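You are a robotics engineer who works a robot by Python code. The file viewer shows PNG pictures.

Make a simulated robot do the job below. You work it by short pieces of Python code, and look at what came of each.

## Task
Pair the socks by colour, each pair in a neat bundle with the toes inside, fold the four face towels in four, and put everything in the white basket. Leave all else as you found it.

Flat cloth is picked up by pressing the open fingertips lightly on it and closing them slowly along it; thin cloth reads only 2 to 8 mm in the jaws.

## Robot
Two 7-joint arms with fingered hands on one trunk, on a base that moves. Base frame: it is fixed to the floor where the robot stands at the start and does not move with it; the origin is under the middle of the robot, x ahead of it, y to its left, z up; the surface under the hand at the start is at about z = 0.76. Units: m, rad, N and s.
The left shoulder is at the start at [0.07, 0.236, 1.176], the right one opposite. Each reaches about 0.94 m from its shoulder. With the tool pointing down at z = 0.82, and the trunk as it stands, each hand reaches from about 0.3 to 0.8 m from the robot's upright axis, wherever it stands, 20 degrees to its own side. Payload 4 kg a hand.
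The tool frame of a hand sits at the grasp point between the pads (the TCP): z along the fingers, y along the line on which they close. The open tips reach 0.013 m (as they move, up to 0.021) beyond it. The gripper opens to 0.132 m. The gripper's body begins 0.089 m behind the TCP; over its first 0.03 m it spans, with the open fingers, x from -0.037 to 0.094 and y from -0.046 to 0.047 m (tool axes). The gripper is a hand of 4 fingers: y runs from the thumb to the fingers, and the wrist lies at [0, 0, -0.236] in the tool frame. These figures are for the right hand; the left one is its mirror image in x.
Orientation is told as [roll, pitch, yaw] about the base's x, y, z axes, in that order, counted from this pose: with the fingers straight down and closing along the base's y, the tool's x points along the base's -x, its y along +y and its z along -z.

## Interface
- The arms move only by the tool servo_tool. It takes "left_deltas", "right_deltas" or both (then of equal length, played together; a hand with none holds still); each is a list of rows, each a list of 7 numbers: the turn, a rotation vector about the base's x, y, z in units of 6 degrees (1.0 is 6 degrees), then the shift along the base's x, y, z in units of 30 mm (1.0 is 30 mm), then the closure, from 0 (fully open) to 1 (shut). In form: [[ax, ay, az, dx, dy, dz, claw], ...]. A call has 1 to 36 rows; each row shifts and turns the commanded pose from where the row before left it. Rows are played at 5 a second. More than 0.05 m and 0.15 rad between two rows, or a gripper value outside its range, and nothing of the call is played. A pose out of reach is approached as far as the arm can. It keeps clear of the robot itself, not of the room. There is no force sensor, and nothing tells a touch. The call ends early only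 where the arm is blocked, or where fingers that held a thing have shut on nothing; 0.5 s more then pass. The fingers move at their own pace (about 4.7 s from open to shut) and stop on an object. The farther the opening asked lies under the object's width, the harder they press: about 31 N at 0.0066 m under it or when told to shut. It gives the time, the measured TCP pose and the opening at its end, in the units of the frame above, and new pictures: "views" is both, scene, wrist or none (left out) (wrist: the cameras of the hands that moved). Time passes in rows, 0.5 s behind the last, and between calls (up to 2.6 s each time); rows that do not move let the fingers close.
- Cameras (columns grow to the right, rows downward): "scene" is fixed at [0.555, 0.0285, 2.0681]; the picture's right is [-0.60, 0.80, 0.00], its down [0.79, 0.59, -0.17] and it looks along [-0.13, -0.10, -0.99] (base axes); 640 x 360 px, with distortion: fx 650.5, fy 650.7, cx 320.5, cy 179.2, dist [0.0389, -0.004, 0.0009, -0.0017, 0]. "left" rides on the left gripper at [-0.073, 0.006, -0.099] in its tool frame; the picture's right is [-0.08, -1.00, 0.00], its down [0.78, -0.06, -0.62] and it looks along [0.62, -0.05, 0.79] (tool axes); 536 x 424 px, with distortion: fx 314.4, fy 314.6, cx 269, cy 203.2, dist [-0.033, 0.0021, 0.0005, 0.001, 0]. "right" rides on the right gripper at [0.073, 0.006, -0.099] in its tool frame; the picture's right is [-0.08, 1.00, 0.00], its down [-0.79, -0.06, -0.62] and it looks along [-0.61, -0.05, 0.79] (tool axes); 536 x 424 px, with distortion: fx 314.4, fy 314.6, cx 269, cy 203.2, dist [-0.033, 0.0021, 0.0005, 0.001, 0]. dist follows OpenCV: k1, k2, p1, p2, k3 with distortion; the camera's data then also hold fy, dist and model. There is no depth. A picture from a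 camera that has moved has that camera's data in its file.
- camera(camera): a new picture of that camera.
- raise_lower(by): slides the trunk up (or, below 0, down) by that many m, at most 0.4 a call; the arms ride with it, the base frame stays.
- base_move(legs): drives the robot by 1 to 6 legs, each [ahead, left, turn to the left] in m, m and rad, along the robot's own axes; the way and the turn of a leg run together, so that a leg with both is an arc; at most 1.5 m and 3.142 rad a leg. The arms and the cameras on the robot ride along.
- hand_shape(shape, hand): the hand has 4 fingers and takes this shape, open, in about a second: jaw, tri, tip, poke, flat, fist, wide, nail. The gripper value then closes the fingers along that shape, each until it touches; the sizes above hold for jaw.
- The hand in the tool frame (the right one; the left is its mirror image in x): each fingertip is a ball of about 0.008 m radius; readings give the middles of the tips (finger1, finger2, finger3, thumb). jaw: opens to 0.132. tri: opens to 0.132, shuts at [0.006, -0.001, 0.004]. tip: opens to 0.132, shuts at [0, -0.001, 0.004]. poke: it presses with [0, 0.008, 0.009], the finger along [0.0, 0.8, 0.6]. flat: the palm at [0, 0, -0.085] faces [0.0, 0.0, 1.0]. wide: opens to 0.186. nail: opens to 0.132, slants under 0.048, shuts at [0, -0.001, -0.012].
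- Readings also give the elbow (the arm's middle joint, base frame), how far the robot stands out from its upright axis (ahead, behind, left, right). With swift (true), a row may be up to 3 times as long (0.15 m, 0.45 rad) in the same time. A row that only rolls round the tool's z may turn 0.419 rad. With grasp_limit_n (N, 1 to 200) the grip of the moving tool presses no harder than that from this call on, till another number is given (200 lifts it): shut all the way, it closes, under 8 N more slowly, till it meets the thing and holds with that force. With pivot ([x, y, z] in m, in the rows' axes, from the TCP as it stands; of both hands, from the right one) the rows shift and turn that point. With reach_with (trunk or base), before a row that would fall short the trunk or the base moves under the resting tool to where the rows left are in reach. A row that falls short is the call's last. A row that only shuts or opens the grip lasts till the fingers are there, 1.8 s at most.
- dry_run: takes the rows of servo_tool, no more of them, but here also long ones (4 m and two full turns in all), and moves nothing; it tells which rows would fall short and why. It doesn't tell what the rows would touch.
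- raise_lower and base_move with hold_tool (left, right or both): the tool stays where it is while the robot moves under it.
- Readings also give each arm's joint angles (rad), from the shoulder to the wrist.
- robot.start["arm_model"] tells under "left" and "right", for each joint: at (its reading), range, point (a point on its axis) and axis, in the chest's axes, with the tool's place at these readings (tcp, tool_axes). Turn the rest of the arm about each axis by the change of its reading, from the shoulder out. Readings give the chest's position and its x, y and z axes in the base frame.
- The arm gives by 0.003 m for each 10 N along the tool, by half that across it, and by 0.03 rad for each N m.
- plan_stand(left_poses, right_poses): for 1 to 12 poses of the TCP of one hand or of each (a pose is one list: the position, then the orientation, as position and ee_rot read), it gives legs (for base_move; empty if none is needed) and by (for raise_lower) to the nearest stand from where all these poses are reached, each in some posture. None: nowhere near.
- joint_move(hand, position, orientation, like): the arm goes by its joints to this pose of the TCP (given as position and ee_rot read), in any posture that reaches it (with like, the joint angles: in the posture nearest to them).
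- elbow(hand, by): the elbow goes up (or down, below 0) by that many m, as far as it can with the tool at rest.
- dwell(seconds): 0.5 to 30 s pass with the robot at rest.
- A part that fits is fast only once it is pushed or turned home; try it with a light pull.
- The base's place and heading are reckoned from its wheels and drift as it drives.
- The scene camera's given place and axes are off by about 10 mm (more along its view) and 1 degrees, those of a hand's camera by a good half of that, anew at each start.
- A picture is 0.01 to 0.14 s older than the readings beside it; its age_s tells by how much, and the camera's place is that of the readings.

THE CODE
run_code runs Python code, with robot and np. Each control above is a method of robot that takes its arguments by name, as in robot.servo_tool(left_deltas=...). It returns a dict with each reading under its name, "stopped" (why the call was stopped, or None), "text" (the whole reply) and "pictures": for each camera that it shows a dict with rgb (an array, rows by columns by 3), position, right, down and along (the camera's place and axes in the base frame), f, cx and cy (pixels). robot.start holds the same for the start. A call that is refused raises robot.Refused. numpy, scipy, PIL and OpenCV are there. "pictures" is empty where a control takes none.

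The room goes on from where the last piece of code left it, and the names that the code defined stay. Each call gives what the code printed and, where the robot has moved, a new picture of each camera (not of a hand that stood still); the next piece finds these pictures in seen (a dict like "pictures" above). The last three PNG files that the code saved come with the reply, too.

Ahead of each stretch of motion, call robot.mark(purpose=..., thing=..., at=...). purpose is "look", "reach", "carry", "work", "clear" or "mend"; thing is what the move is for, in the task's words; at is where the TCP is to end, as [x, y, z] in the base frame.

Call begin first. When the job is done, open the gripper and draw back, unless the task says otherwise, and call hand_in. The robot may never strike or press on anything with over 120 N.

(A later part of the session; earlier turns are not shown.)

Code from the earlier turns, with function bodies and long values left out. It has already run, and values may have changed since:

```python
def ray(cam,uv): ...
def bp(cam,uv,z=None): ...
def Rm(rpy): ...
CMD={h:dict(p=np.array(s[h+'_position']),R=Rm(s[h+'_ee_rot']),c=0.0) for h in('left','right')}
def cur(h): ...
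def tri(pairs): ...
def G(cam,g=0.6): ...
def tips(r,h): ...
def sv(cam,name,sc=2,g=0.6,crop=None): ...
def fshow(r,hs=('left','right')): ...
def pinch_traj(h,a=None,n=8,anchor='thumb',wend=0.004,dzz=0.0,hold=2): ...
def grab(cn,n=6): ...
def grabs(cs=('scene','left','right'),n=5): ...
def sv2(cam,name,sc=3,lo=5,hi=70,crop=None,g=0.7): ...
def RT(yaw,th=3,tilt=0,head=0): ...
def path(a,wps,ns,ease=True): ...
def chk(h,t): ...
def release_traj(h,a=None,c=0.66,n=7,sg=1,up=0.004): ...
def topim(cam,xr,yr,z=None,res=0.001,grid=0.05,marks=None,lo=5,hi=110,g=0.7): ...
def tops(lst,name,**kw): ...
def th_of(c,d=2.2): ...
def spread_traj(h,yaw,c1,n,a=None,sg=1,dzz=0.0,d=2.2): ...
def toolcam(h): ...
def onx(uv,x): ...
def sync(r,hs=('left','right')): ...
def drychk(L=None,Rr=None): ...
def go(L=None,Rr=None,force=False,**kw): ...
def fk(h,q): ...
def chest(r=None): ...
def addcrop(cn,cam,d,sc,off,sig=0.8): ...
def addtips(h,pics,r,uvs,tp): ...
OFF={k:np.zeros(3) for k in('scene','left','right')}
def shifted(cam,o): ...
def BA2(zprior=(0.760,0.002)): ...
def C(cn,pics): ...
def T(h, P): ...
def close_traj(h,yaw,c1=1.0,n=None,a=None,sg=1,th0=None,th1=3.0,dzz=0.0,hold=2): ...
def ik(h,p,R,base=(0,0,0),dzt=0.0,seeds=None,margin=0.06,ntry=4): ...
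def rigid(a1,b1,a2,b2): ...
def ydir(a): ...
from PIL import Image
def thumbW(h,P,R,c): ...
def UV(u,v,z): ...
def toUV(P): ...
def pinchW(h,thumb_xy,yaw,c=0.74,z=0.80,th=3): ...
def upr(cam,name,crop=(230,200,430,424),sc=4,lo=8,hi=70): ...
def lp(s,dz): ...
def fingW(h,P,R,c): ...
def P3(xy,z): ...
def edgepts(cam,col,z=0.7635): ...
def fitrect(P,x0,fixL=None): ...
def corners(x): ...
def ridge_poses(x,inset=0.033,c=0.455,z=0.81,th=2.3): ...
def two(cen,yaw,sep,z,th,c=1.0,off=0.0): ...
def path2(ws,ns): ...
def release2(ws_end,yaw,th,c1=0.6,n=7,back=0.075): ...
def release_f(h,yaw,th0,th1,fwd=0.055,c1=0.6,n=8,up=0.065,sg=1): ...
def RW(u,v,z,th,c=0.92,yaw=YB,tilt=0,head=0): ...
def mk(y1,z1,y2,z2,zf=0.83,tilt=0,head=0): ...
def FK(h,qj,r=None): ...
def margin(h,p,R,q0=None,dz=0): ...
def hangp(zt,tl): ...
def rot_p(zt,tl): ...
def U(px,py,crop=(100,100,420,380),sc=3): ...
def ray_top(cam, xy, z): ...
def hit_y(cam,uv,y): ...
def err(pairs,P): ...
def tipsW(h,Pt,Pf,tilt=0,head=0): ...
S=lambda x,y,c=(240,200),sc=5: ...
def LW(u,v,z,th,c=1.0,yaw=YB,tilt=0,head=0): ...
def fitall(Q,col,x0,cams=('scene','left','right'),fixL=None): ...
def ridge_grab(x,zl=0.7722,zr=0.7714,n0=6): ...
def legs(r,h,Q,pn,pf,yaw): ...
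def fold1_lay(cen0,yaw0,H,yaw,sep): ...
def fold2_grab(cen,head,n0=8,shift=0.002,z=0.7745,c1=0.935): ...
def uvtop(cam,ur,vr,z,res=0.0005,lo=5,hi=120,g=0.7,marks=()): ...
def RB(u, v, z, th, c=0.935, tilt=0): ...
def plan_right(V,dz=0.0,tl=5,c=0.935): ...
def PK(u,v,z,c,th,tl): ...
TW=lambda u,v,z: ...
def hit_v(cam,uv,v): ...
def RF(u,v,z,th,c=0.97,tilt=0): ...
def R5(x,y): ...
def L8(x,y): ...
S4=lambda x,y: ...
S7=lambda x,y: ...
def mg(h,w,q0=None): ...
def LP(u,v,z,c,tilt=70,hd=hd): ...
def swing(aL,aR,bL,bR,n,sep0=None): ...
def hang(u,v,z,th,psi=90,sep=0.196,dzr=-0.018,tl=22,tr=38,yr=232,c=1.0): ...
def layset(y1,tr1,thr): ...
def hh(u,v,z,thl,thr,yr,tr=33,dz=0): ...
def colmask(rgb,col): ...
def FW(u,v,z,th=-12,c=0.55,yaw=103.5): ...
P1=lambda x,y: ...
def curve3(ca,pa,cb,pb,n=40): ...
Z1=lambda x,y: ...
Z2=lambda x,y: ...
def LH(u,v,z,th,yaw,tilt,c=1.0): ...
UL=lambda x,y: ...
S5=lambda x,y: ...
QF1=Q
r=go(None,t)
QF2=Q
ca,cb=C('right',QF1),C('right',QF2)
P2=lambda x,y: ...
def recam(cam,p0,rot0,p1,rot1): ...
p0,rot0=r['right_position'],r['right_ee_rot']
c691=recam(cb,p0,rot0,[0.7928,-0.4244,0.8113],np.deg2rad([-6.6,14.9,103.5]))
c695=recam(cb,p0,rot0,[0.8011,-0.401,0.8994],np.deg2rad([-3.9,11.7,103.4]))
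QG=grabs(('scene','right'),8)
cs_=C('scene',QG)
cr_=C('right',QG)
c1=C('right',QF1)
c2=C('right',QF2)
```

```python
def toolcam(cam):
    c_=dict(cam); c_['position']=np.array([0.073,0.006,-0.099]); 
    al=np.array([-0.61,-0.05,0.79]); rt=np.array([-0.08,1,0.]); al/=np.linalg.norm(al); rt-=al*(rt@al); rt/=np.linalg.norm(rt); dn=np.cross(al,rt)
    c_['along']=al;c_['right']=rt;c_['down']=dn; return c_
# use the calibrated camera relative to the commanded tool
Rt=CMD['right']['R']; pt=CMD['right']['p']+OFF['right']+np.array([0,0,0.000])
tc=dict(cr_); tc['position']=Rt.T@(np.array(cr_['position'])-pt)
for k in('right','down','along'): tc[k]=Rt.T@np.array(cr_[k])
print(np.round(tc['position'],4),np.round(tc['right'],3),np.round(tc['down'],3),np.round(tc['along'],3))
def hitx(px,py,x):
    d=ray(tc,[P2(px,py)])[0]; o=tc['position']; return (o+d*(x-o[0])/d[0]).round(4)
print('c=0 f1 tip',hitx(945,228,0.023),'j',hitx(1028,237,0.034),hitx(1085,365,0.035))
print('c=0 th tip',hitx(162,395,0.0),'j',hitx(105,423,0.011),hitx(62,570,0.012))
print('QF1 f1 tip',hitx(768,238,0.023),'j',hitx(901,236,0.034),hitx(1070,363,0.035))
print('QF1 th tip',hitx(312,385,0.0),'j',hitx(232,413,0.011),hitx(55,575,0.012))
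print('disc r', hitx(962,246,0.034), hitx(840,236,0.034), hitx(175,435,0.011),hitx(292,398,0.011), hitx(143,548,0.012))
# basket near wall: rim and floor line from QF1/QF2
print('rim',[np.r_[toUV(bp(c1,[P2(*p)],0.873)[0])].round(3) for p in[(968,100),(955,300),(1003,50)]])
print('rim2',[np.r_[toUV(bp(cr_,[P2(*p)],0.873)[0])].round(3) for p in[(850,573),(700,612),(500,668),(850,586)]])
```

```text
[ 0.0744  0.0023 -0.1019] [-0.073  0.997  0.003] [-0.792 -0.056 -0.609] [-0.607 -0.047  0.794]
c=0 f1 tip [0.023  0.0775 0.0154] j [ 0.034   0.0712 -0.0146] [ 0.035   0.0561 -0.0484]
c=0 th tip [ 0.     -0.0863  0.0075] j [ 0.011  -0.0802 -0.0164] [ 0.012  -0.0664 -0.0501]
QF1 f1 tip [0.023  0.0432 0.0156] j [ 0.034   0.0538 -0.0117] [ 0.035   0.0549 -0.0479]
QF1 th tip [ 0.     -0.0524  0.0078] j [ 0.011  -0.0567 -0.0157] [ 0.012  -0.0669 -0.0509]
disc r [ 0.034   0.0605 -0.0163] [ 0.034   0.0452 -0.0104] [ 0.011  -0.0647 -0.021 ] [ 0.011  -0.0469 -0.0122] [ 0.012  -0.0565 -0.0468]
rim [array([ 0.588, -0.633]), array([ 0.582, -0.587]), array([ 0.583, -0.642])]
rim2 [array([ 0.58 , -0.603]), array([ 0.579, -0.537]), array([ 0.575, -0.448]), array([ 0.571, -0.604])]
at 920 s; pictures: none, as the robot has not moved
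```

```python
def FS(u,v,z,th,c,yaw=93.5,tilt=11): return fingW('right',UV(u,v,z),RT(yaw,th,tilt,-76.5),c)
def handpts(w):
    p,R,c=w; c=min(c,1); pt=p+OFF['right']+np.array([0,0,0.002])
    ty=0.008+0.066*(1-c); out=[]
    jy=np.interp(c,[0,0.5,1],[0.075,0.057,0.028]); my=np.interp(c,[0,0.5,1],[0.060,0.060,0.046])
    for x in(-0.023,0,0.023):
        out+=[('tip',[x,ty,0.005],0.008),('dj',[x,jy,-0.016],0.011),('mj',[x,my,-0.05],0.012)]
    out+=[('ttip',[0,-ty-0.002,0.004],0.008),('tdj',[0,-jy-0.002,-0.016],0.011),('tmj',[0,-my-0.002,-0.05],0.012)]
    for x in(-0.037,0.04):
        for y in(-0.046,0.047):
            for z in(-0.089,-0.138): out.append(('palm',[x,y,z],0.0))
    for y in(-0.02,0.03):
        for z in(-0.089,-0.119): out.append(('cam',[0.094,y,z],0.0))
    res=[]
    for n,l,r in out:
        P=pt+R@np.array(l); res.append((n,*toUV(P),P[2],r))
    return res
def clear(w):
    best={'near':(9,''),'right':(9,''),'left':(9,''),'far':(9,'')}
    for n,u,v,z,r in handpts(w):
        f=np.clip((z-0.765)/0.108,0,1); above=max(0,z-0.873)
        ds={'near':u-(0.597-0.010*f),'right':v-(-0.672-0.006*f),'left':(-0.417+0.012*f)-v,'far':(0.87+0.01*f)-u}
        for k,d in ds.items():
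            dd=(np.hypot(max(d,0) if d>-0.012 else d+0.012,above) if above>0 else d)-r
            if k=='right': dd=min(dd,v+0.686-r)
            if dd<best[k][0]: best[k]=(round(float(dd),3),n)
    return best
print(OFF['right'], T('right',UV(0.7,-0.6,0.8))-UV(0.7,-0.6,0.8))
V_=-0.589
S=[FS(0.622,V_,0.90,-16,0.0),FS(0.617,V_,0.835,-16,0.0),FS(0.616,V_,0.787,-17,0.0),FS(0.632,V_-0.002,0.786,-19,0.1),FS(0.645,V_-0.004,0.798,-18,0.3),FS(0.654,V_-0.005,0.815,-18,0.55),FS(0.660,V_-0.006,0.832,-19,0.8),FS(0.663,V_-0.006,0.838,-20,0.97)]
for w in S: print(mg('right',w),clear(w),[np.round(q[1:4],3).tolist() for q in handpts(w) if q[0]=='ttip'])
```

```text
[ 0.00097288 -0.00577806 -0.00035268] [-0.00027288  0.00547806  0.00035268]
(0.309, [2.04, 1.04, -2.26, 1.15, -1.16, 0.06, -1.32], 0.0) {'near': (0.036, 'tip'), 'right': (0.016, 'cam'), 'left': (0.152, 'dj'), 'far': (0.129, 'ttip')} [[0.764, -0.606, 0.946]]
(0.402, [1.87, 1.08, -2.16, 1.16, -1.06, -0.01, -1.31], 0.0) {'near': (0.008, 'dj'), 'right': (0.016, 'cam'), 'left': (0.14, 'mj'), 'far': (0.113, 'ttip')} [[0.759, -0.606, 0.881]]
(0.49, [1.72, 1.1, -2.08, 1.16, -0.98, -0.06, -1.32], 0.0) {'near': (0.002, 'dj'), 'right': (0.017, 'cam'), 'left': (0.128, 'palm'), 'far': (0.111, 'ttip')} [[0.757, -0.606, 0.836]]
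(0.523, [1.69, 1.1, -2.04, 1.16, -0.94, -0.08, -1.33], 0.0) {'near': (0.014, 'dj'), 'right': (0.017, 'cam'), 'left': (0.127, 'palm'), 'far': (0.109, 'ttip')} [[0.76, -0.605, 0.835]]
(0.499, [1.71, 1.08, -2.07, 1.13, -0.97, -0.05, -1.33], 0.0) {'near': (0.018, 'mj'), 'right': (0.016, 'cam'), 'left': (0.131, 'palm'), 'far': (0.116, 'tdj')} [[0.749, -0.605, 0.836]]
(0.477, [1.76, 1.11, -2.09, 1.18, -0.99, -0.06, -1.32], 0.0) {'near': (0.014, 'mj'), 'right': (0.016, 'cam'), 'left': (0.133, 'palm'), 'far': (0.132, 'tdj')} [[0.727, -0.603, 0.842]]
(0.465, [1.81, 1.16, -2.1, 1.26, -1.0, -0.09, -1.32], 0.0) {'near': (0.012, 'mj'), 'right': (0.017, 'cam'), 'left': (0.134, 'palm'), 'far': (0.157, 'tdj')} [[0.702, -0.6, 0.848]]
(0.469, [1.83, 1.2, -2.1, 1.31, -1.0, -0.13, -1.31], 0.0) {'near': (0.009, 'mj'), 'right': (0.019, 'cam'), 'left': (0.133, 'palm'), 'far': (0.172, 'tmj')} [[0.683, -0.598, 0.847]]
at 920 s; pictures: none, as the robot has not moved
```

```python
a=cur('right')
tr=path(a,[FS(0.626,V_+0.004,0.905,-14,0.0,yaw=100),FS(0.617,V_,0.832,-16,0.0)],[14,7])
cl=[clear(w) for w in tr]
print({k:min(c_[k] for c_ in cl) for k in cl[0]}, chk('right',tr))
robot.mark(purpose='mend',thing='yellow face towel, to be lifted off the unevenly folded orange one',at=list(map(float,tr[-1][0])))
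r=go(Rr=tr)
print(r['text'][-900:])
QH=grabs(('right',),6); ch=C('right',QH); sv2(ch,'a.png',sc=2,lo=5,hi=110)
Image.fromarray(uvtop(ch,(0.57,0.80),(-0.68,-0.48),0.80,res=0.0003)).save('b.png')
print(np.round([np.r_[toUV(t+OFF['right']),t[2]] for t in tips(r,'right')],4))
```

```text
{'near': (0.007, 'dj'), 'right': (0.016, 'cam'), 'left': (0.048, 'ttip'), 'far': (0.107, 'ttip')} (np.float64(0.014), np.float64(0.106))
right pos [0.8073, -0.4122, 0.8584] err [0.0017 0.0024 0.0012] rot [-18.5  10.7  93.1] w 0.1319 elb [0.4268, -0.4102, 1.2001]
t 924.2 stopped None chest [0.0644, 0.051, 1.1753]
right tips(tool mm) [[73.6, 5.3], [74.0, 4.6], [73.6, 4.7], [-76.8, 3.9]] tipz [0.8267 0.823  0.8186 0.8708]
ps: [[-0.0224, 0.0441, 0.0049], [0.0002, 0.0439, 0.0049], [0.0229, 0.0442, 0.0044], [0.0, -0.0456, 0.0039]]
left_joint angles: [1.895, 0.597, -1.943, 2.108, -1.018, 0.148, -0.049]
left_elbow: [0.3149, 0.532, 1.262]
right_position: [0.8073, -0.4122, 0.8584]
right_ee_rot: [-0.323, 0.187, 1.625]
right_gripper_width: 0.1319
right_shape: jaw
right_fingertips: [[0.0227, 0.0736, 0.0053], [-0.0002, 0.074, 0.0046], [-0.0238, 0.0736, 0.0047], [0.0004, -0.0768, 0.0039]]
right_joint angles: [1.777, 1.117, -1.986, 1.173, -1.119, -0.084, -1.351]
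right_elbow: [0.4268, -0.4102, 1.2001]
right joints allow a turn about the tool's z of: [4.538, -1.745]
trunk travel left (down, up): [-0.655, 0.285]
robot x, y, heading: [0.0616, 0.0544, 0.239]
stands out: [0.71, 0.29, 0.48, 0.69]
chest position: [0.0644, 0.051, 1.1753]
chest axes: [[0.9716, 0.2366, -0.0036], [-0.2366, 0.9716, 0.0014], [0.0038, -0.0005, 1.0]]
[[ 0.6164 -0.61    0.8347]
 [ 0.6199 -0.5876  0.831 ]
 [ 0.6245 -0.5649  0.8266]
 [ 0.7618 -0.6051  0.8788]]
at 924 s; pictures: scene, right, a.png, b.png
```

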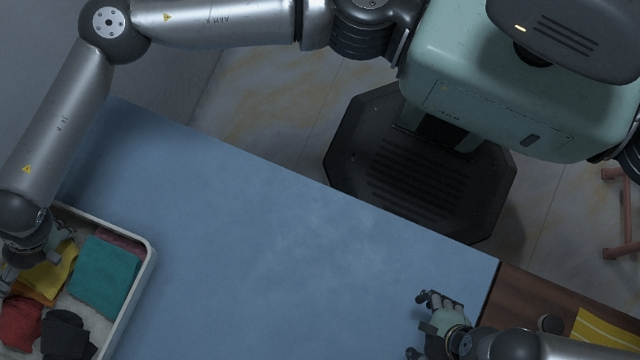

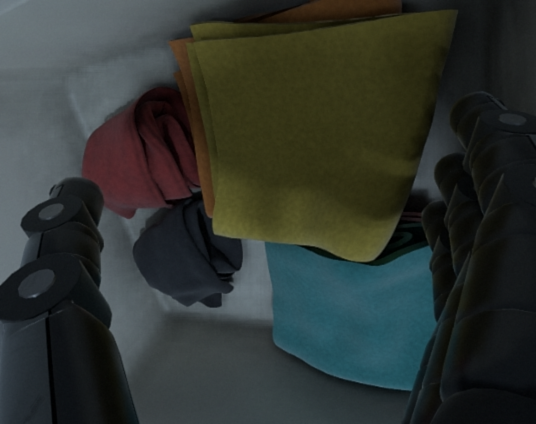

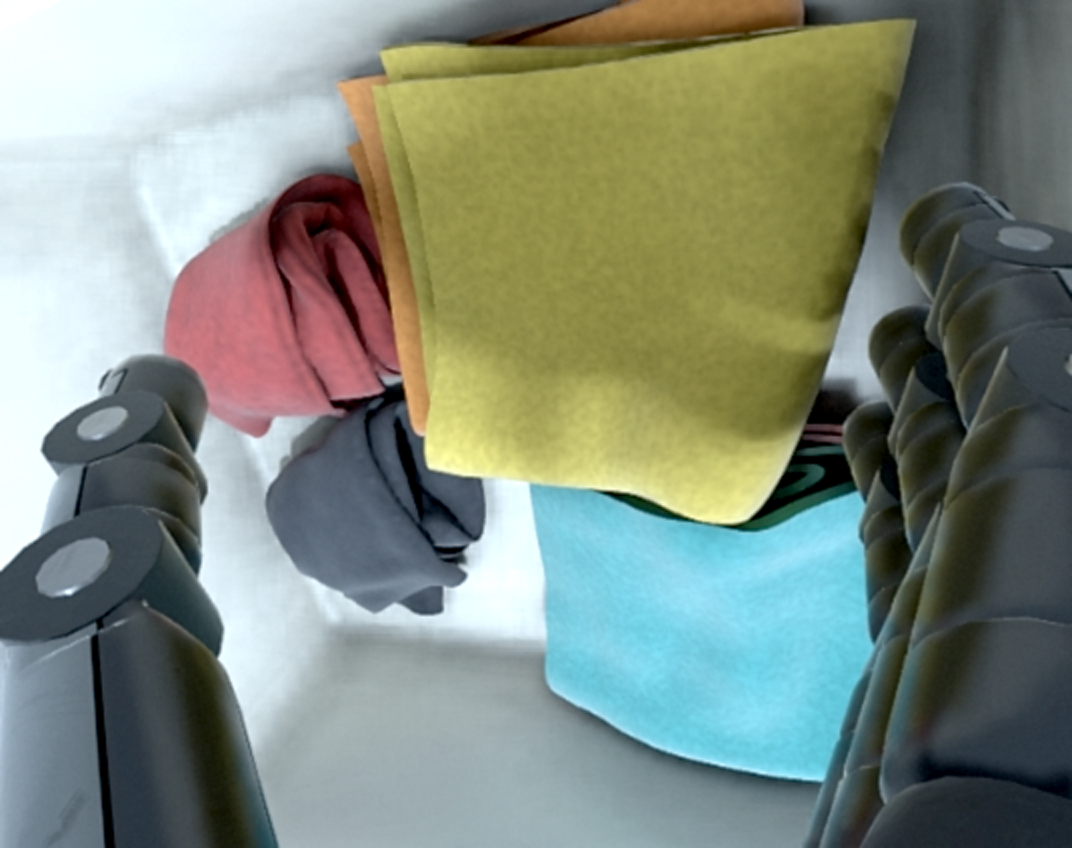

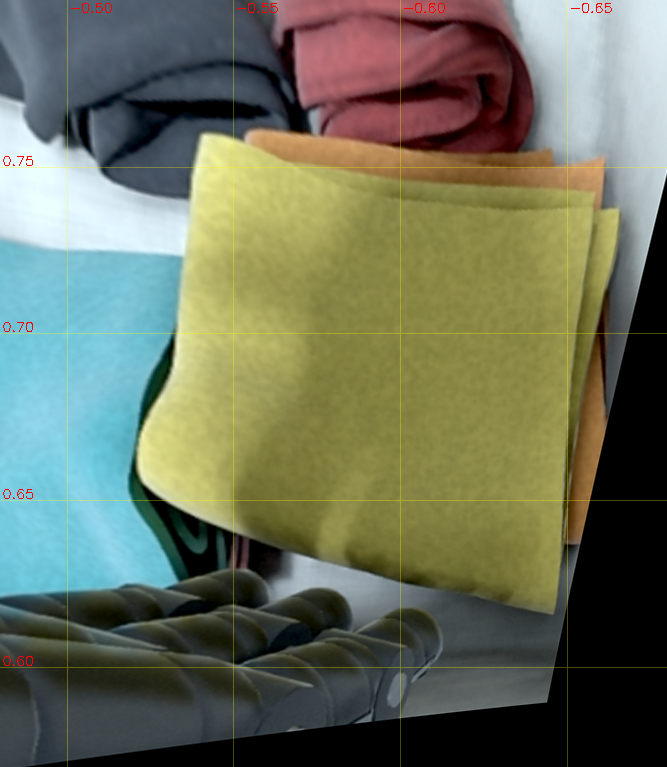

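```python
def tuv(pairs):
    P=tri([(c_,P2(*p)) for c_,p in pairs]); return np.r_[toUV(P),P[2]].round(4)
print('fold right end',tuv([(c1,(760,56)),(ch,(914,20))]))
print('fold left end',tuv([(c1,(645,398)),(ch,(742,522))]))
print('top tube end',tuv([(c1,(386,375)),(ch,(428,468))]), tuv([(cr_,(630,160)),(ch,(428,468))]))
print('top corner',tuv([(c1,(388,46)),(ch,(386,84))]), tuv([(cr_,(928,138)),(ch,(386,84))]))
print('orange top corner',tuv([(c1,(313,39)),(ch,(338,82))]))
print('orange fold',tuv([(c1,(685,25)),(ch,(803,12))]))
print('teal far right?',tuv([(c1,(463,583)),(ch,(547,685))]))
```

```text
fold right end [ 0.6165 -0.6464  0.8018]
fold left end [ 0.6546 -0.5413  0.8271]
top tube end [ 0.7518 -0.5473  0.8113] [ 0.7528 -0.5469  0.8102]
top corner [ 0.7331 -0.6572  0.8084] [ 0.733  -0.6576  0.81  ]
orange top corner [ 0.7705 -0.6652  0.7726]
orange fold [ 0.6364 -0.6562  0.7783]
teal far right? [ 0.7407 -0.4259  0.7898]
at 924 s; pictures: none, as the robot has not moved
```

```python
a=cur('right')
W=[FS(0.6135,V_-0.002,0.806,-16,0.0,tilt=10),FS(0.615,V_-0.003,0.789,-17,0.0,tilt=9),FS(0.628,V_-0.005,0.789,-19,0.08,tilt=8),FS(0.638,V_-0.006,0.799,-19,0.22,tilt=8)]
tr=path(a,W,[3,3,3,4])
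cl=[clear(w) for w in tr]
print({k:min(c_[k] for c_ in cl) for k in cl[0]}, chk('right',tr))
robot.mark(purpose='mend',thing='yellow face towel: fingers under its fold',at=list(map(float,tr[-1][0])))
r=go(Rr=tr)
print(r['stands out'] if 'stands out' in r else [k for k in r])
QI=grabs(('right',),6); ci=C('right',QI); sv2(ci,'a.png',sc=2,lo=5,hi=100)
print(np.round([np.r_[toUV(t+OFF['right']),t[2]] for t in tips(r,'right')],4))
```

```text
{'near': (0.0, 'dj'), 'right': (0.007, 'cam'), 'left': (0.136, 'palm'), 'far': (0.111, 'ttip')} (np.float64(0.01), np.float64(0.012))
right pos [0.8152, -0.4155, 0.8238] err [0.0025 0.0025 0.0015] rot [-21.1   7.7  93.2] w 0.1051 elb [0.4231, -0.4139, 1.1831]
t 927.3 stopped None chest [0.0643, 0.051, 1.1753]
right tips(tool mm) [[59.7, 5.1], [59.8, 4.6], [59.7, 4.6], [-63.3, 3.8]] tipz [0.7928 0.7903 0.7872 0.8348]
[0.7, 0.29, 0.48, 0.7]
[[ 0.6376 -0.6161  0.8008]
 [ 0.6414 -0.5941  0.7983]
 [ 0.6455 -0.5719  0.7952]
 [ 0.7553 -0.6079  0.8428]]
at 927 s; pictures: scene, right, a.png
```

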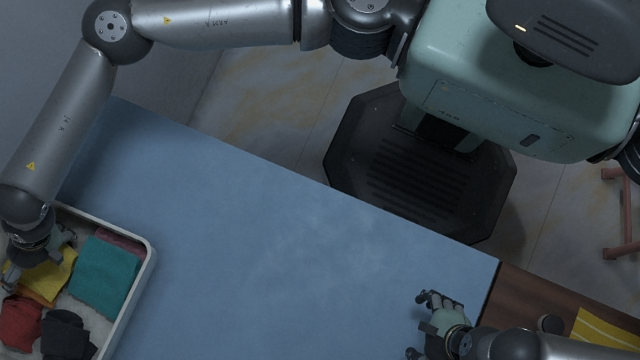

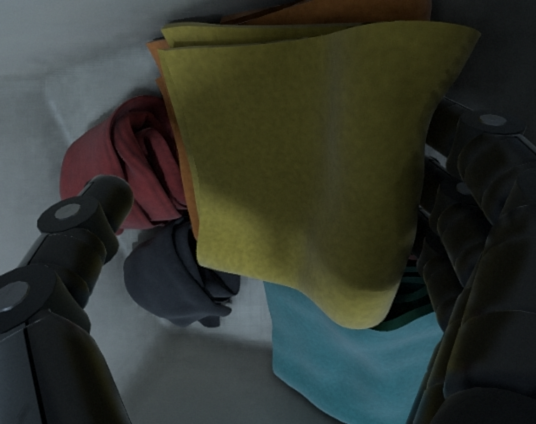

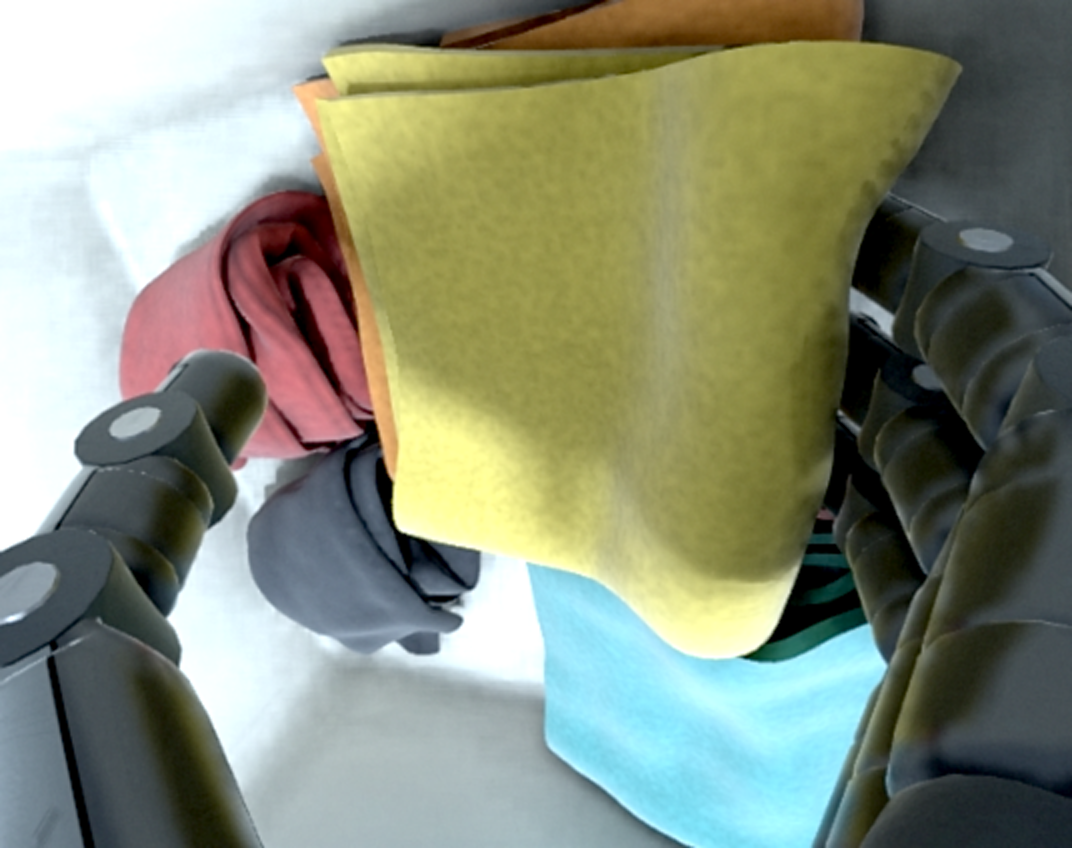

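```python
a=cur('right')
W=[FS(0.648,V_-0.007,0.808,-19,0.42,tilt=8),FS(0.656,V_-0.007,0.820,-19,0.64,tilt=8)]
tr=path(a,W,[4,5])
cl=[clear(w) for w in tr]
print({k:min(c_[k] for c_ in cl) for k in cl[0]}, chk('right',tr))
robot.mark(purpose='mend',thing='yellow face towel: lift its fold and close on it',at=list(map(float,tr[-1][0])))
r=go(Rr=tr)
QI2=grabs(('right',),6); ci2=C('right',QI2); sv2(ci2,'a.png',sc=2,lo=5,hi=100)
print(np.round([np.r_[toUV(t+OFF['right']),t[2]] for t in tips(r,'right')],4))
```

```text
{'near': (0.012, 'mj'), 'right': (0.007, 'cam'), 'left': (0.138, 'palm'), 'far': (0.119, 'tdj')} (np.float64(0.002), np.float64(0.0))
right pos [0.8074, -0.4152, 0.8358] err [0.0028 0.0024 0.002 ] rot [-21.1   7.7  93.2] w 0.0496 elb [0.4148, -0.4211, 1.187]
t 930.0 stopped None chest [0.0643, 0.051, 1.1753]
right tips(tool mm) [[34.1, 5.2], [33.9, 5.1], [32.8, 4.7], [-34.0, 3.6]] tipz [0.8139 0.811  0.8086 0.8365]
[[ 0.6538 -0.6175  0.8219]
 [ 0.6581 -0.5948  0.819 ]
 [ 0.6631 -0.5722  0.8166]
 [ 0.7205 -0.6024  0.8445]]
at 930 s; pictures: scene, right, a.png
```

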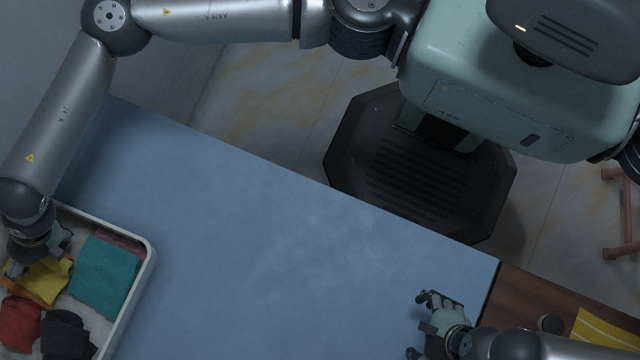

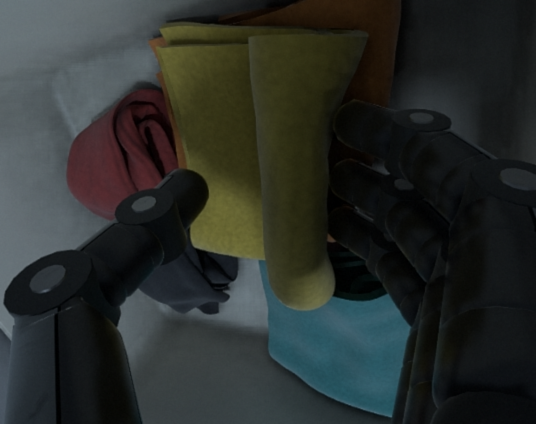

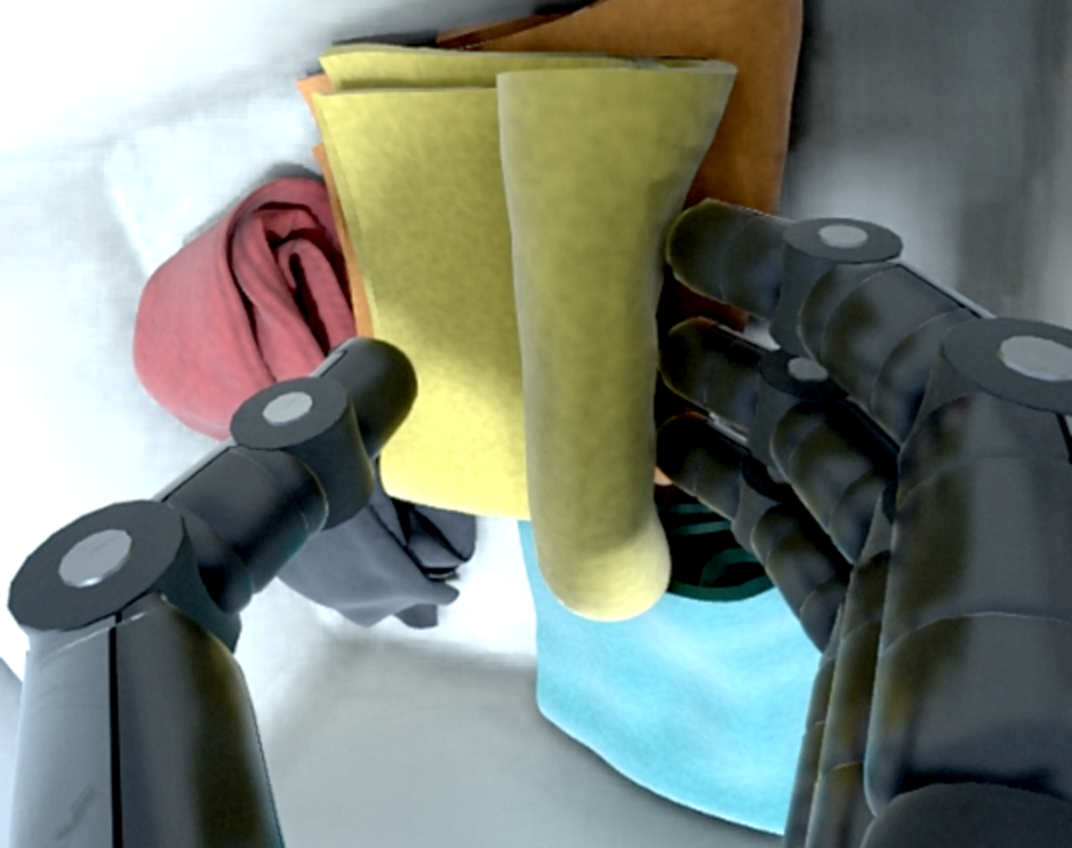

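```python
for v in(-0.533,-0.54): print('left top',v,hit_v(ci2,P2(615,620),v),hit_v(ci2,P2(540,560),v),hit_v(ci2,P2(668,570),v), 'valley',hit_v(ci2,P2(527,518),-0.546))
for v in(-0.645,-0.65): print('right',v,hit_v(ci2,P2(497,73),v),hit_v(ci2,P2(620,68),v),hit_v(ci2,P2(737,68),v))
print('top corner',bp(ci2,[P2(314,94)],0.809), toUV(bp(ci2,[P2(314,94)],0.809)[0]), 'tube',toUV(bp(ci2,[P2(385,495)],0.811)[0]))
sv2(ci2,'a.png',sc=6,lo=3,hi=70,crop=(210,10,400,130))
```

```text
left top -0.533 [ 0.6823 -0.533   0.8322] [ 0.7087 -0.533   0.8146] [ 0.6731 -0.533   0.8134] valley [ 0.7105 -0.546   0.8127]
left top -0.54 [ 0.6796 -0.54    0.8385] [ 0.7044 -0.54    0.822 ] [ 0.671  -0.54    0.8208] valley [ 0.7105 -0.546   0.8127]
right -0.645 [ 0.6138 -0.645   0.9905] [ 0.5873 -0.645   1.1369] [ 0.6501 -0.645   0.8105]
right -0.65 [ 0.6661 -0.65    0.8732] [ 0.6955 -0.65    0.7106] [ 0.6258 -0.65    1.073 ]
top corner [[ 0.87221912 -0.46674595  0.809     ]] [ 0.73915996 -0.65746523] tube [ 0.75808701 -0.54920496]
at 930 s; pictures: a.png
```

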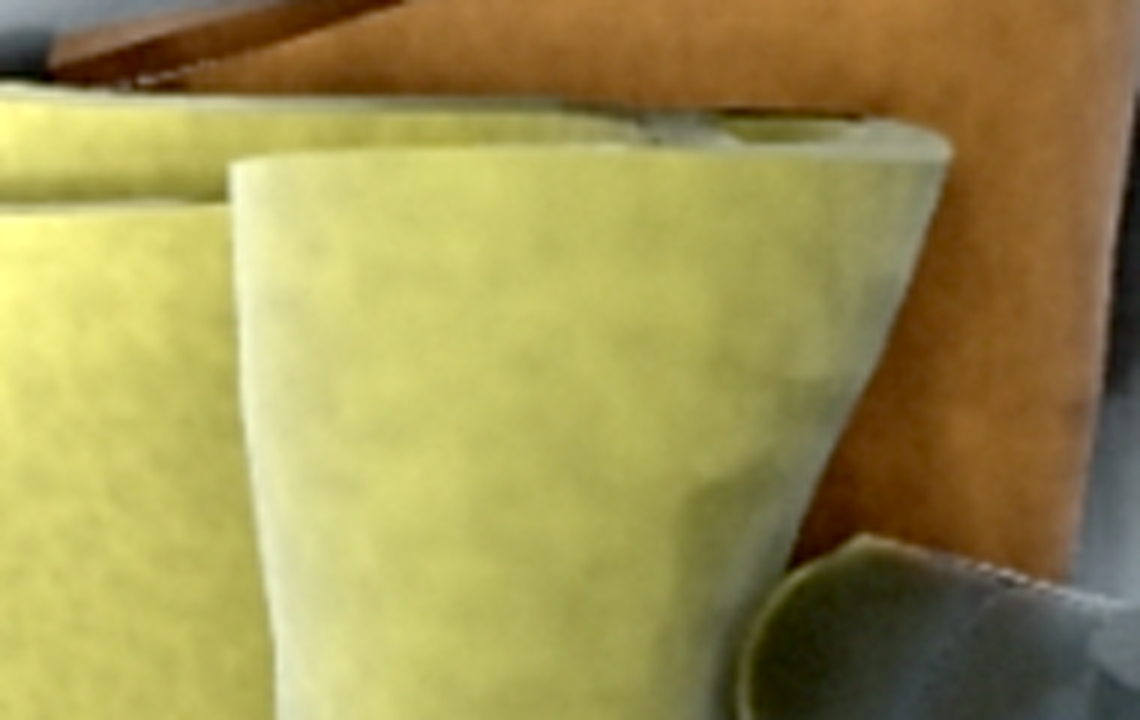

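```python
a=cur('right')
W=[FS(0.659,V_-0.006,0.8195,-6,0.72,tilt=9),FS(0.667,V_-0.007,0.8195,-4,0.90,tilt=9),FS(0.671,V_-0.008,0.8205,-5,0.97,tilt=9)]
tr=path(a,W,[4,5,2]); tr+= [tr[-1]]*2
cl=[clear(w) for w in tr]
print({k:min(c_[k] for c_ in cl) for k in cl[0]}, chk('right',tr),[mg('right',w)[0] for w in W])
print([np.round(q[1:4],3).tolist() for w in W for q in handpts(w) if q[0]=='ttip'])
robot.mark(purpose='mend',thing='yellow face towel: pinch its fold',at=list(map(float,tr[-1][0])))
r=go(Rr=tr)
QI3=grabs(('right',),6); ci3=C('right',QI3); sv2(ci3,'a.png',sc=2,lo=5,hi=100)
print(np.round([np.r_[toUV(t+OFF['right']),t[2]] for t in tips(r,'right')],4))
```

```text
{'near': (0.015, 'mj'), 'right': (0.008, 'cam'), 'left': (0.138, 'palm'), 'far': (0.134, 'tmj')} (np.float64(0.002), np.float64(0.056)) [0.334, 0.31, 0.323]
[[0.713, -0.604, 0.827], [0.698, -0.602, 0.823], [0.693, -0.601, 0.824]]
right pos [0.804, -0.4145, 0.8268] err [0.0032 0.0029 0.0021] rot [-7.3  8.7 93.2] w 0.0082 elb [0.4781, -0.3479, 1.1849]
t 933.2 stopped None chest [0.0646, 0.0512, 1.1753]
right tips(tool mm) [[6.8, 3.9], [13.7, 5.8], [9.2, 4.2], [-12.5, 2.8]] tipz [0.8177 0.8113 0.8101 0.8176]
[[ 0.6742 -0.6189  0.8257]
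 [ 0.6718 -0.595   0.8193]
 [ 0.68   -0.5739  0.8181]
 [ 0.6971 -0.5991  0.8256]]
at 933 s; pictures: scene, right, a.png
```

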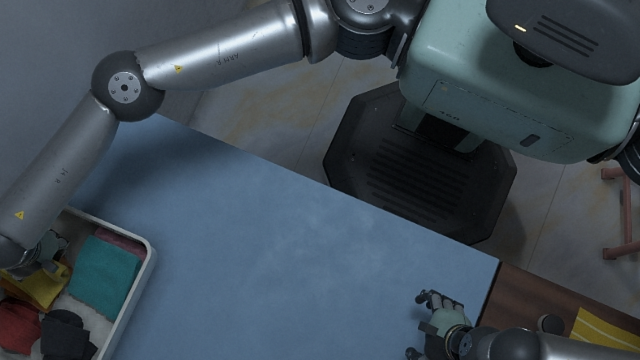

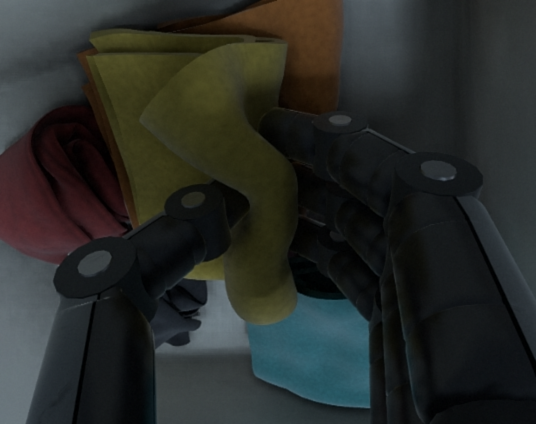

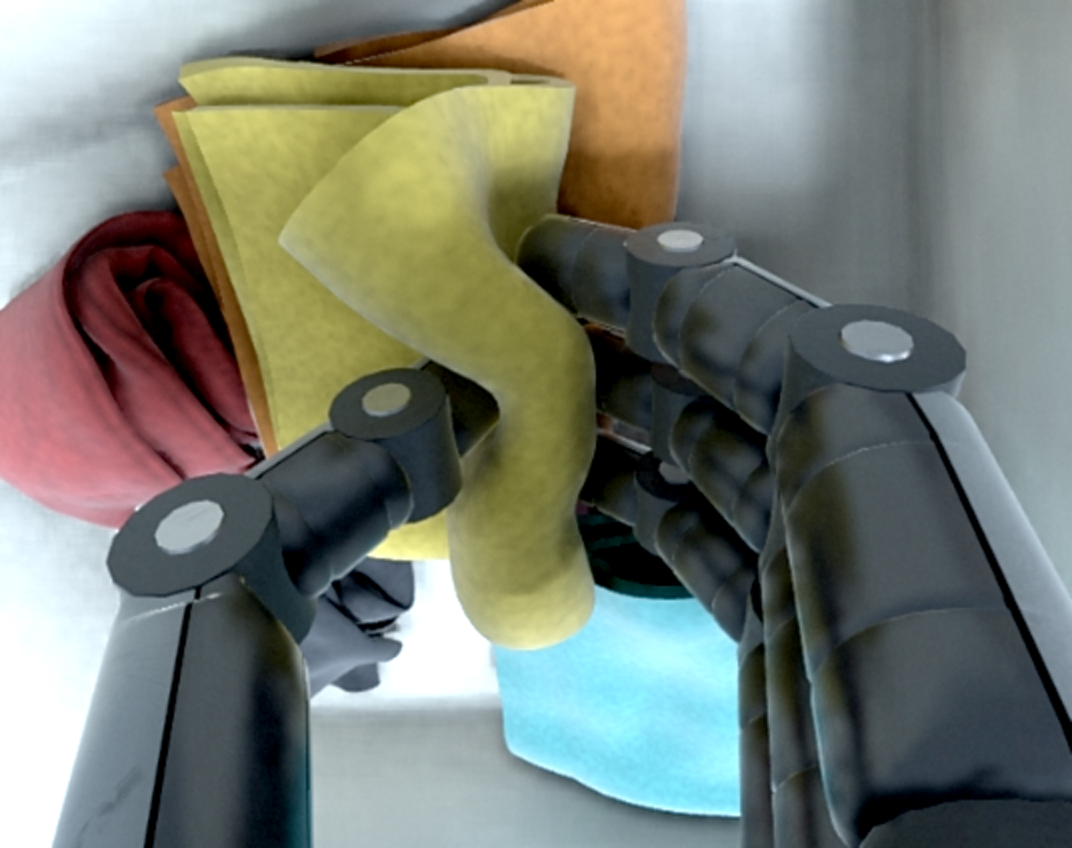

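```python
a=cur('right')
def RY(u,v,z,th,c=0.97,yaw=98.5,tilt=4): return RW(u,v,z,th,c,yaw=yaw,tilt=tilt,head=-76.5)
W=[RY(0.705,-0.602,0.868,-13,yaw=94,tilt=9),RY(0.730,-0.596,0.925,-20,yaw=95,tilt=9),RY(0.742,-0.545,0.955,-24,yaw=97,tilt=7),RY(0.745,-0.482,0.952,-26)]
tr=path(a,W,[4,4,4,5])
cl=[clear(w) for w in tr]
print({k:min(c_[k] for c_ in cl) for k in cl[0]}, chk('right',tr),[mg('right',w)[0] for w in W])
robot.mark(purpose='mend',thing='yellow face towel: carry it over the teal one',at=list(map(float,tr[-1][0])))
r=go(Rr=tr)
QJ=grabs(('scene','right',),6); cj=C('right',QJ); sv2(cj,'a.png',sc=2,lo=5,hi=110)
sv2(C('scene',QJ),'b.png',sc=6,lo=5,hi=140,crop=(0,180,190,360))
print(np.round([np.r_[toUV(t+OFF['right']),t[2]] for t in tips(r,'right')],4))
```

```text
{'near': (0.031, 'mj'), 'right': (0.006, 'cam'), 'left': (0.079, 'tip'), 'far': (0.132, 'tdj')} (np.float64(0.018), np.float64(0.035)) [0.371, 0.385, 0.387, 0.411]
right pos [0.8387, -0.2862, 0.9517] err [0.002  0.0031 0.0017] rot [-27.    4.   98.1] w 0.0082 elb [0.4322, -0.4001, 1.2259]
t 937.0 stopped None chest [0.0644, 0.0513, 1.1756]
right tips(tool mm) [[7.2, 2.5], [12.4, 5.1], [9.1, 2.9], [-12.5, 2.8]] tipz [0.9398 0.9335 0.9354 0.9469]
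[[ 0.7408 -0.503   0.9478]
 [ 0.7396 -0.4796  0.9415]
 [ 0.7437 -0.4567  0.9434]
 [ 0.7607 -0.481   0.9549]]
at 938 s; pictures: scene, right, a.png, b.png
```

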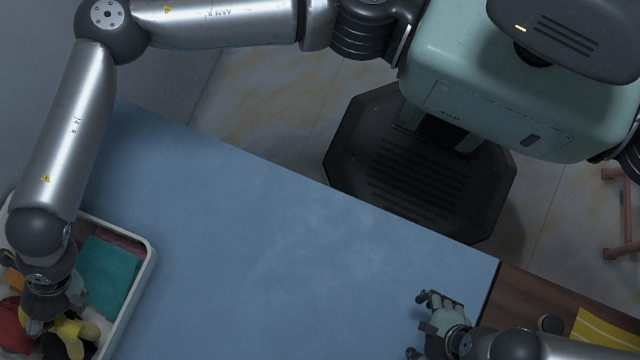

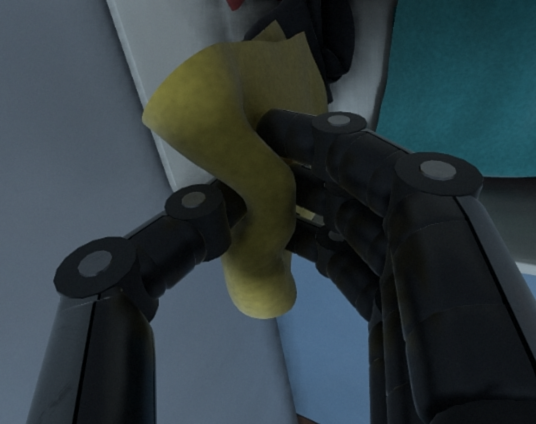

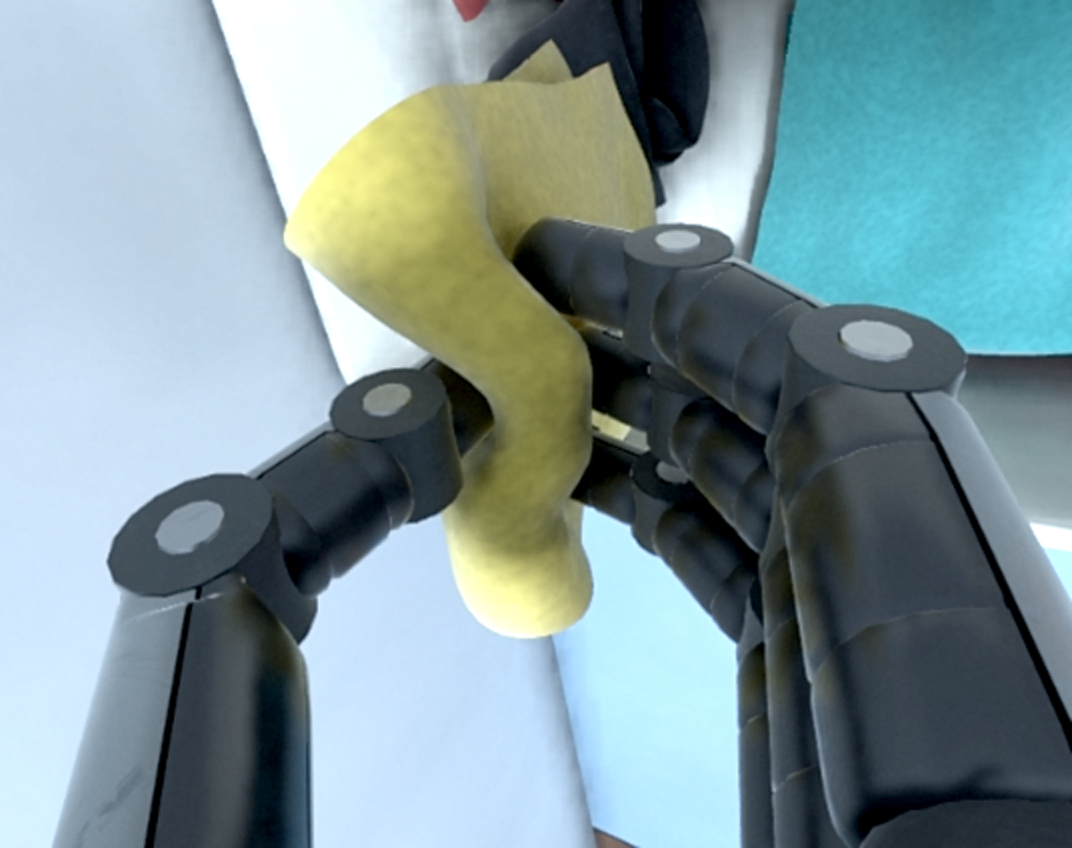

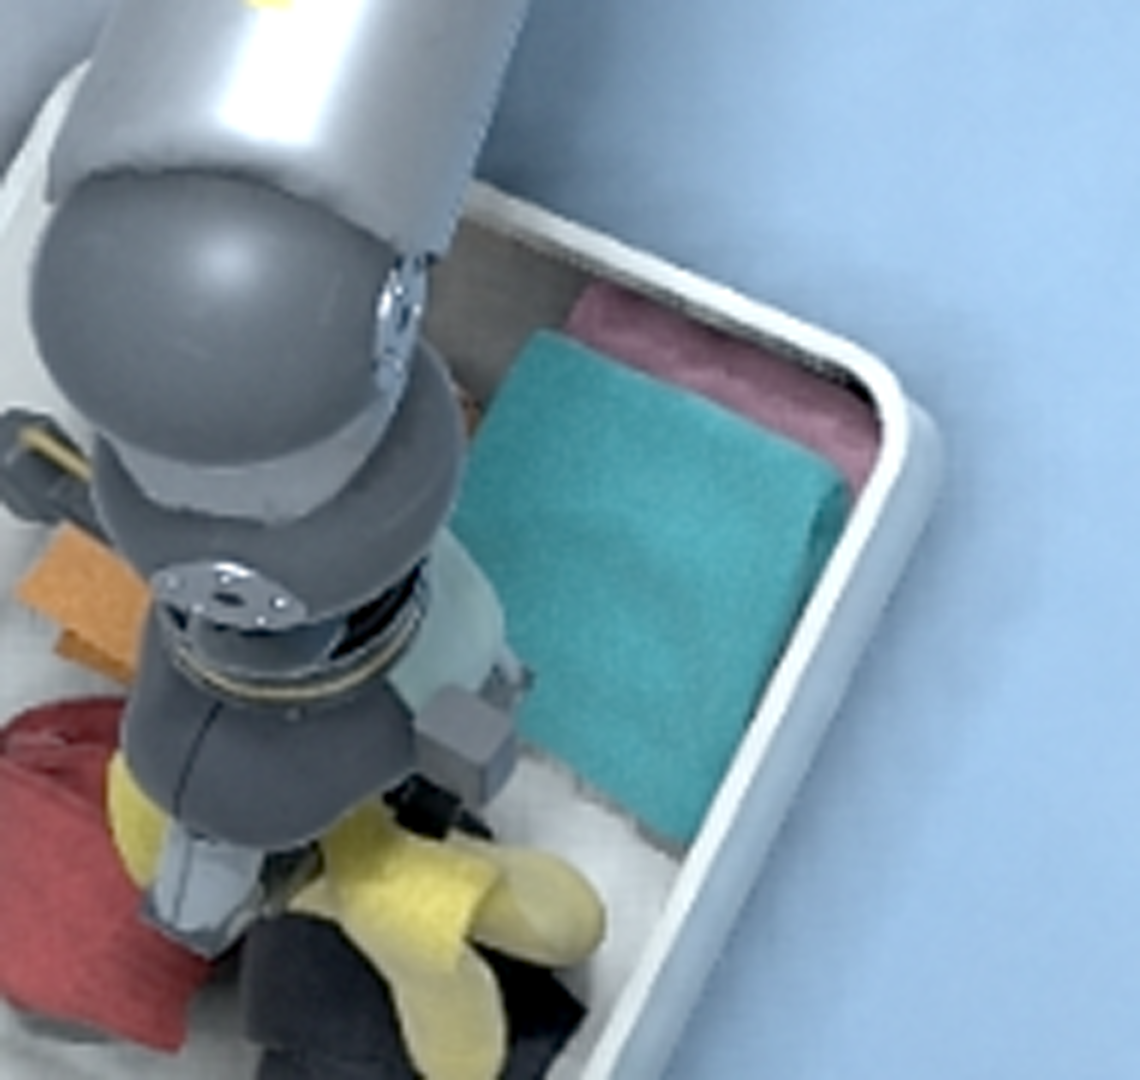

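```python
csj=C('scene',QJ)
def S6(x,y,x0=0,y0=180,sc=6): return (x0+(x+0.5)/sc-0.5,y0+(y+0.5)/sc-0.5)
for z in(0.84,0.86,0.88):
    print(z,'lower tube',np.round(toUV(bp(csj,[S6(600,925)],z)[0]),3),'top tube',np.round(toUV(bp(csj,[S6(470,1075)],z)[0]),3),
      'corner1',np.round(toUV(bp(cj,[P2(609,63)],z)[0]),3),'corner2',np.round(toUV(bp(cj,[P2(551,41)],z)[0]),3),'end edge',np.round(toUV(bp(cj,[P2(655,205)],z)[0]),3))
print('loop left end',np.round(toUV(bp(csj,[S6(480,900)],0.955)[0]),3), hit_v(cj,P2(525,636),-0.425))
print('teal far edge',np.round(toUV(bp(cj,[P2(770,150)],0.79)[0]),3),np.round(toUV(bp(csj,[S6(690,845)],0.79)[0]),3))
print('black near edge',np.round(toUV(bp(cj,[P2(705,90)],0.785)[0]),3))
sv2(cj,'a.png',sc=7,lo=5,hi=90,crop=(220,0,380,130))
```

```text
0.84 lower tube [ 0.763 -0.431] top tube [ 0.817 -0.446] corner1 [ 0.773 -0.527] corner2 [ 0.791 -0.535] end edge [ 0.76  -0.484]
0.86 lower tube [ 0.759 -0.425] top tube [ 0.812 -0.44 ] corner1 [ 0.765 -0.528] corner2 [ 0.782 -0.535] end edge [ 0.753 -0.489]
0.88 lower tube [ 0.756 -0.42 ] top tube [ 0.808 -0.435] corner1 [ 0.757 -0.529] corner2 [ 0.772 -0.536] end edge [ 0.747 -0.495]
loop left end [ 0.749 -0.433] [ 0.7509 -0.425   0.968 ]
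teal far edge [ 0.732 -0.49 ] [ 0.739 -0.43 ]
black near edge [ 0.757 -0.511]
at 938 s; pictures: a.png
```

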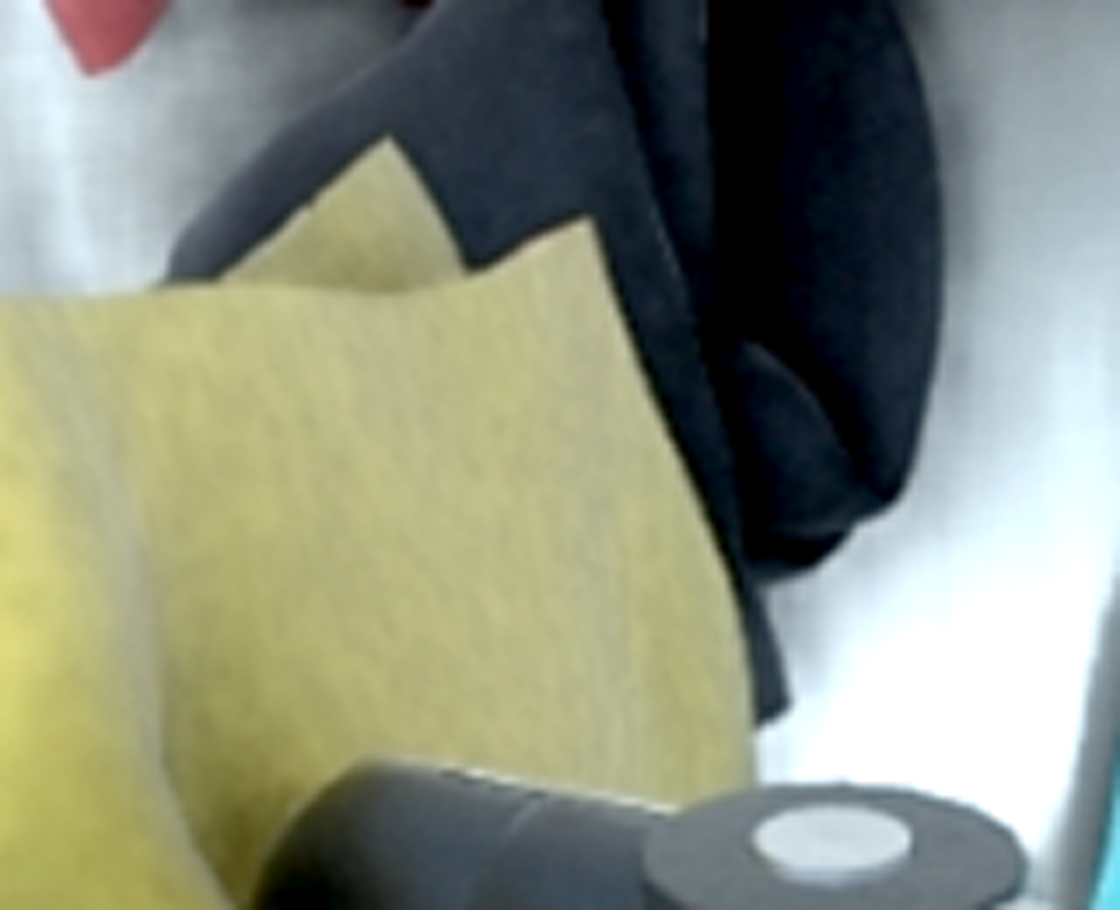

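```python
a=cur('right'); V2=-0.487
W=[RY(0.730,V2,0.905,-26),RY(0.711,V2,0.885,-24),RY(0.690,V2,0.868,-18),RY(0.676,V2,0.852,-11)]
tr=path(a,W,[4,3,3,3])
cl=[clear(w) for w in tr]
print({k:min(c_[k] for c_ in cl) for k in cl[0]}, chk('right',tr),[mg('right',w)[0] for w in W])
robot.mark(purpose='mend',thing='yellow face towel: lay it on the teal one',at=list(map(float,tr[-1][0])))
r=go(Rr=tr)
QK=grabs(('scene','right',),6); ck=C('right',QK); sv2(ck,'a.png',sc=2,lo=5,hi=110)
csk=C('scene',QK); sv2(csk,'b.png',sc=6,lo=5,hi=140,crop=(0,180,190,360))
print(np.round([np.r_[toUV(t+OFF['right']),t[2]] for t in tips(r,'right')],4))
```

```text
{'near': (0.026, 'mj'), 'right': (0.111, 'cam'), 'left': (0.043, 'mj'), 'far': (0.13, 'tdj')} (np.float64(0.015), np.float64(0.041)) [0.467, 0.461, 0.406, 0.351]
right pos [0.773, -0.3075, 0.8519] err [0.0023 0.0028 0.0019] rot [-12.    3.8  98.3] w 0.0082 elb [0.44, -0.3951, 1.205]
t 940.6 stopped None chest [0.0644, 0.0517, 1.1745]
right tips(tool mm) [[7.2, 2.5], [13.2, 6.5], [9.1, 2.9], [-9.9, 3.3]] tipz [0.8415 0.8348 0.8376 0.8427]
[[ 0.6708 -0.5081  0.8495]
 [ 0.6679 -0.4847  0.8428]
 [ 0.6733 -0.4618  0.8456]
 [ 0.6898 -0.4864  0.8507]]
at 941 s; pictures: scene, right, a.png, b.png
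```

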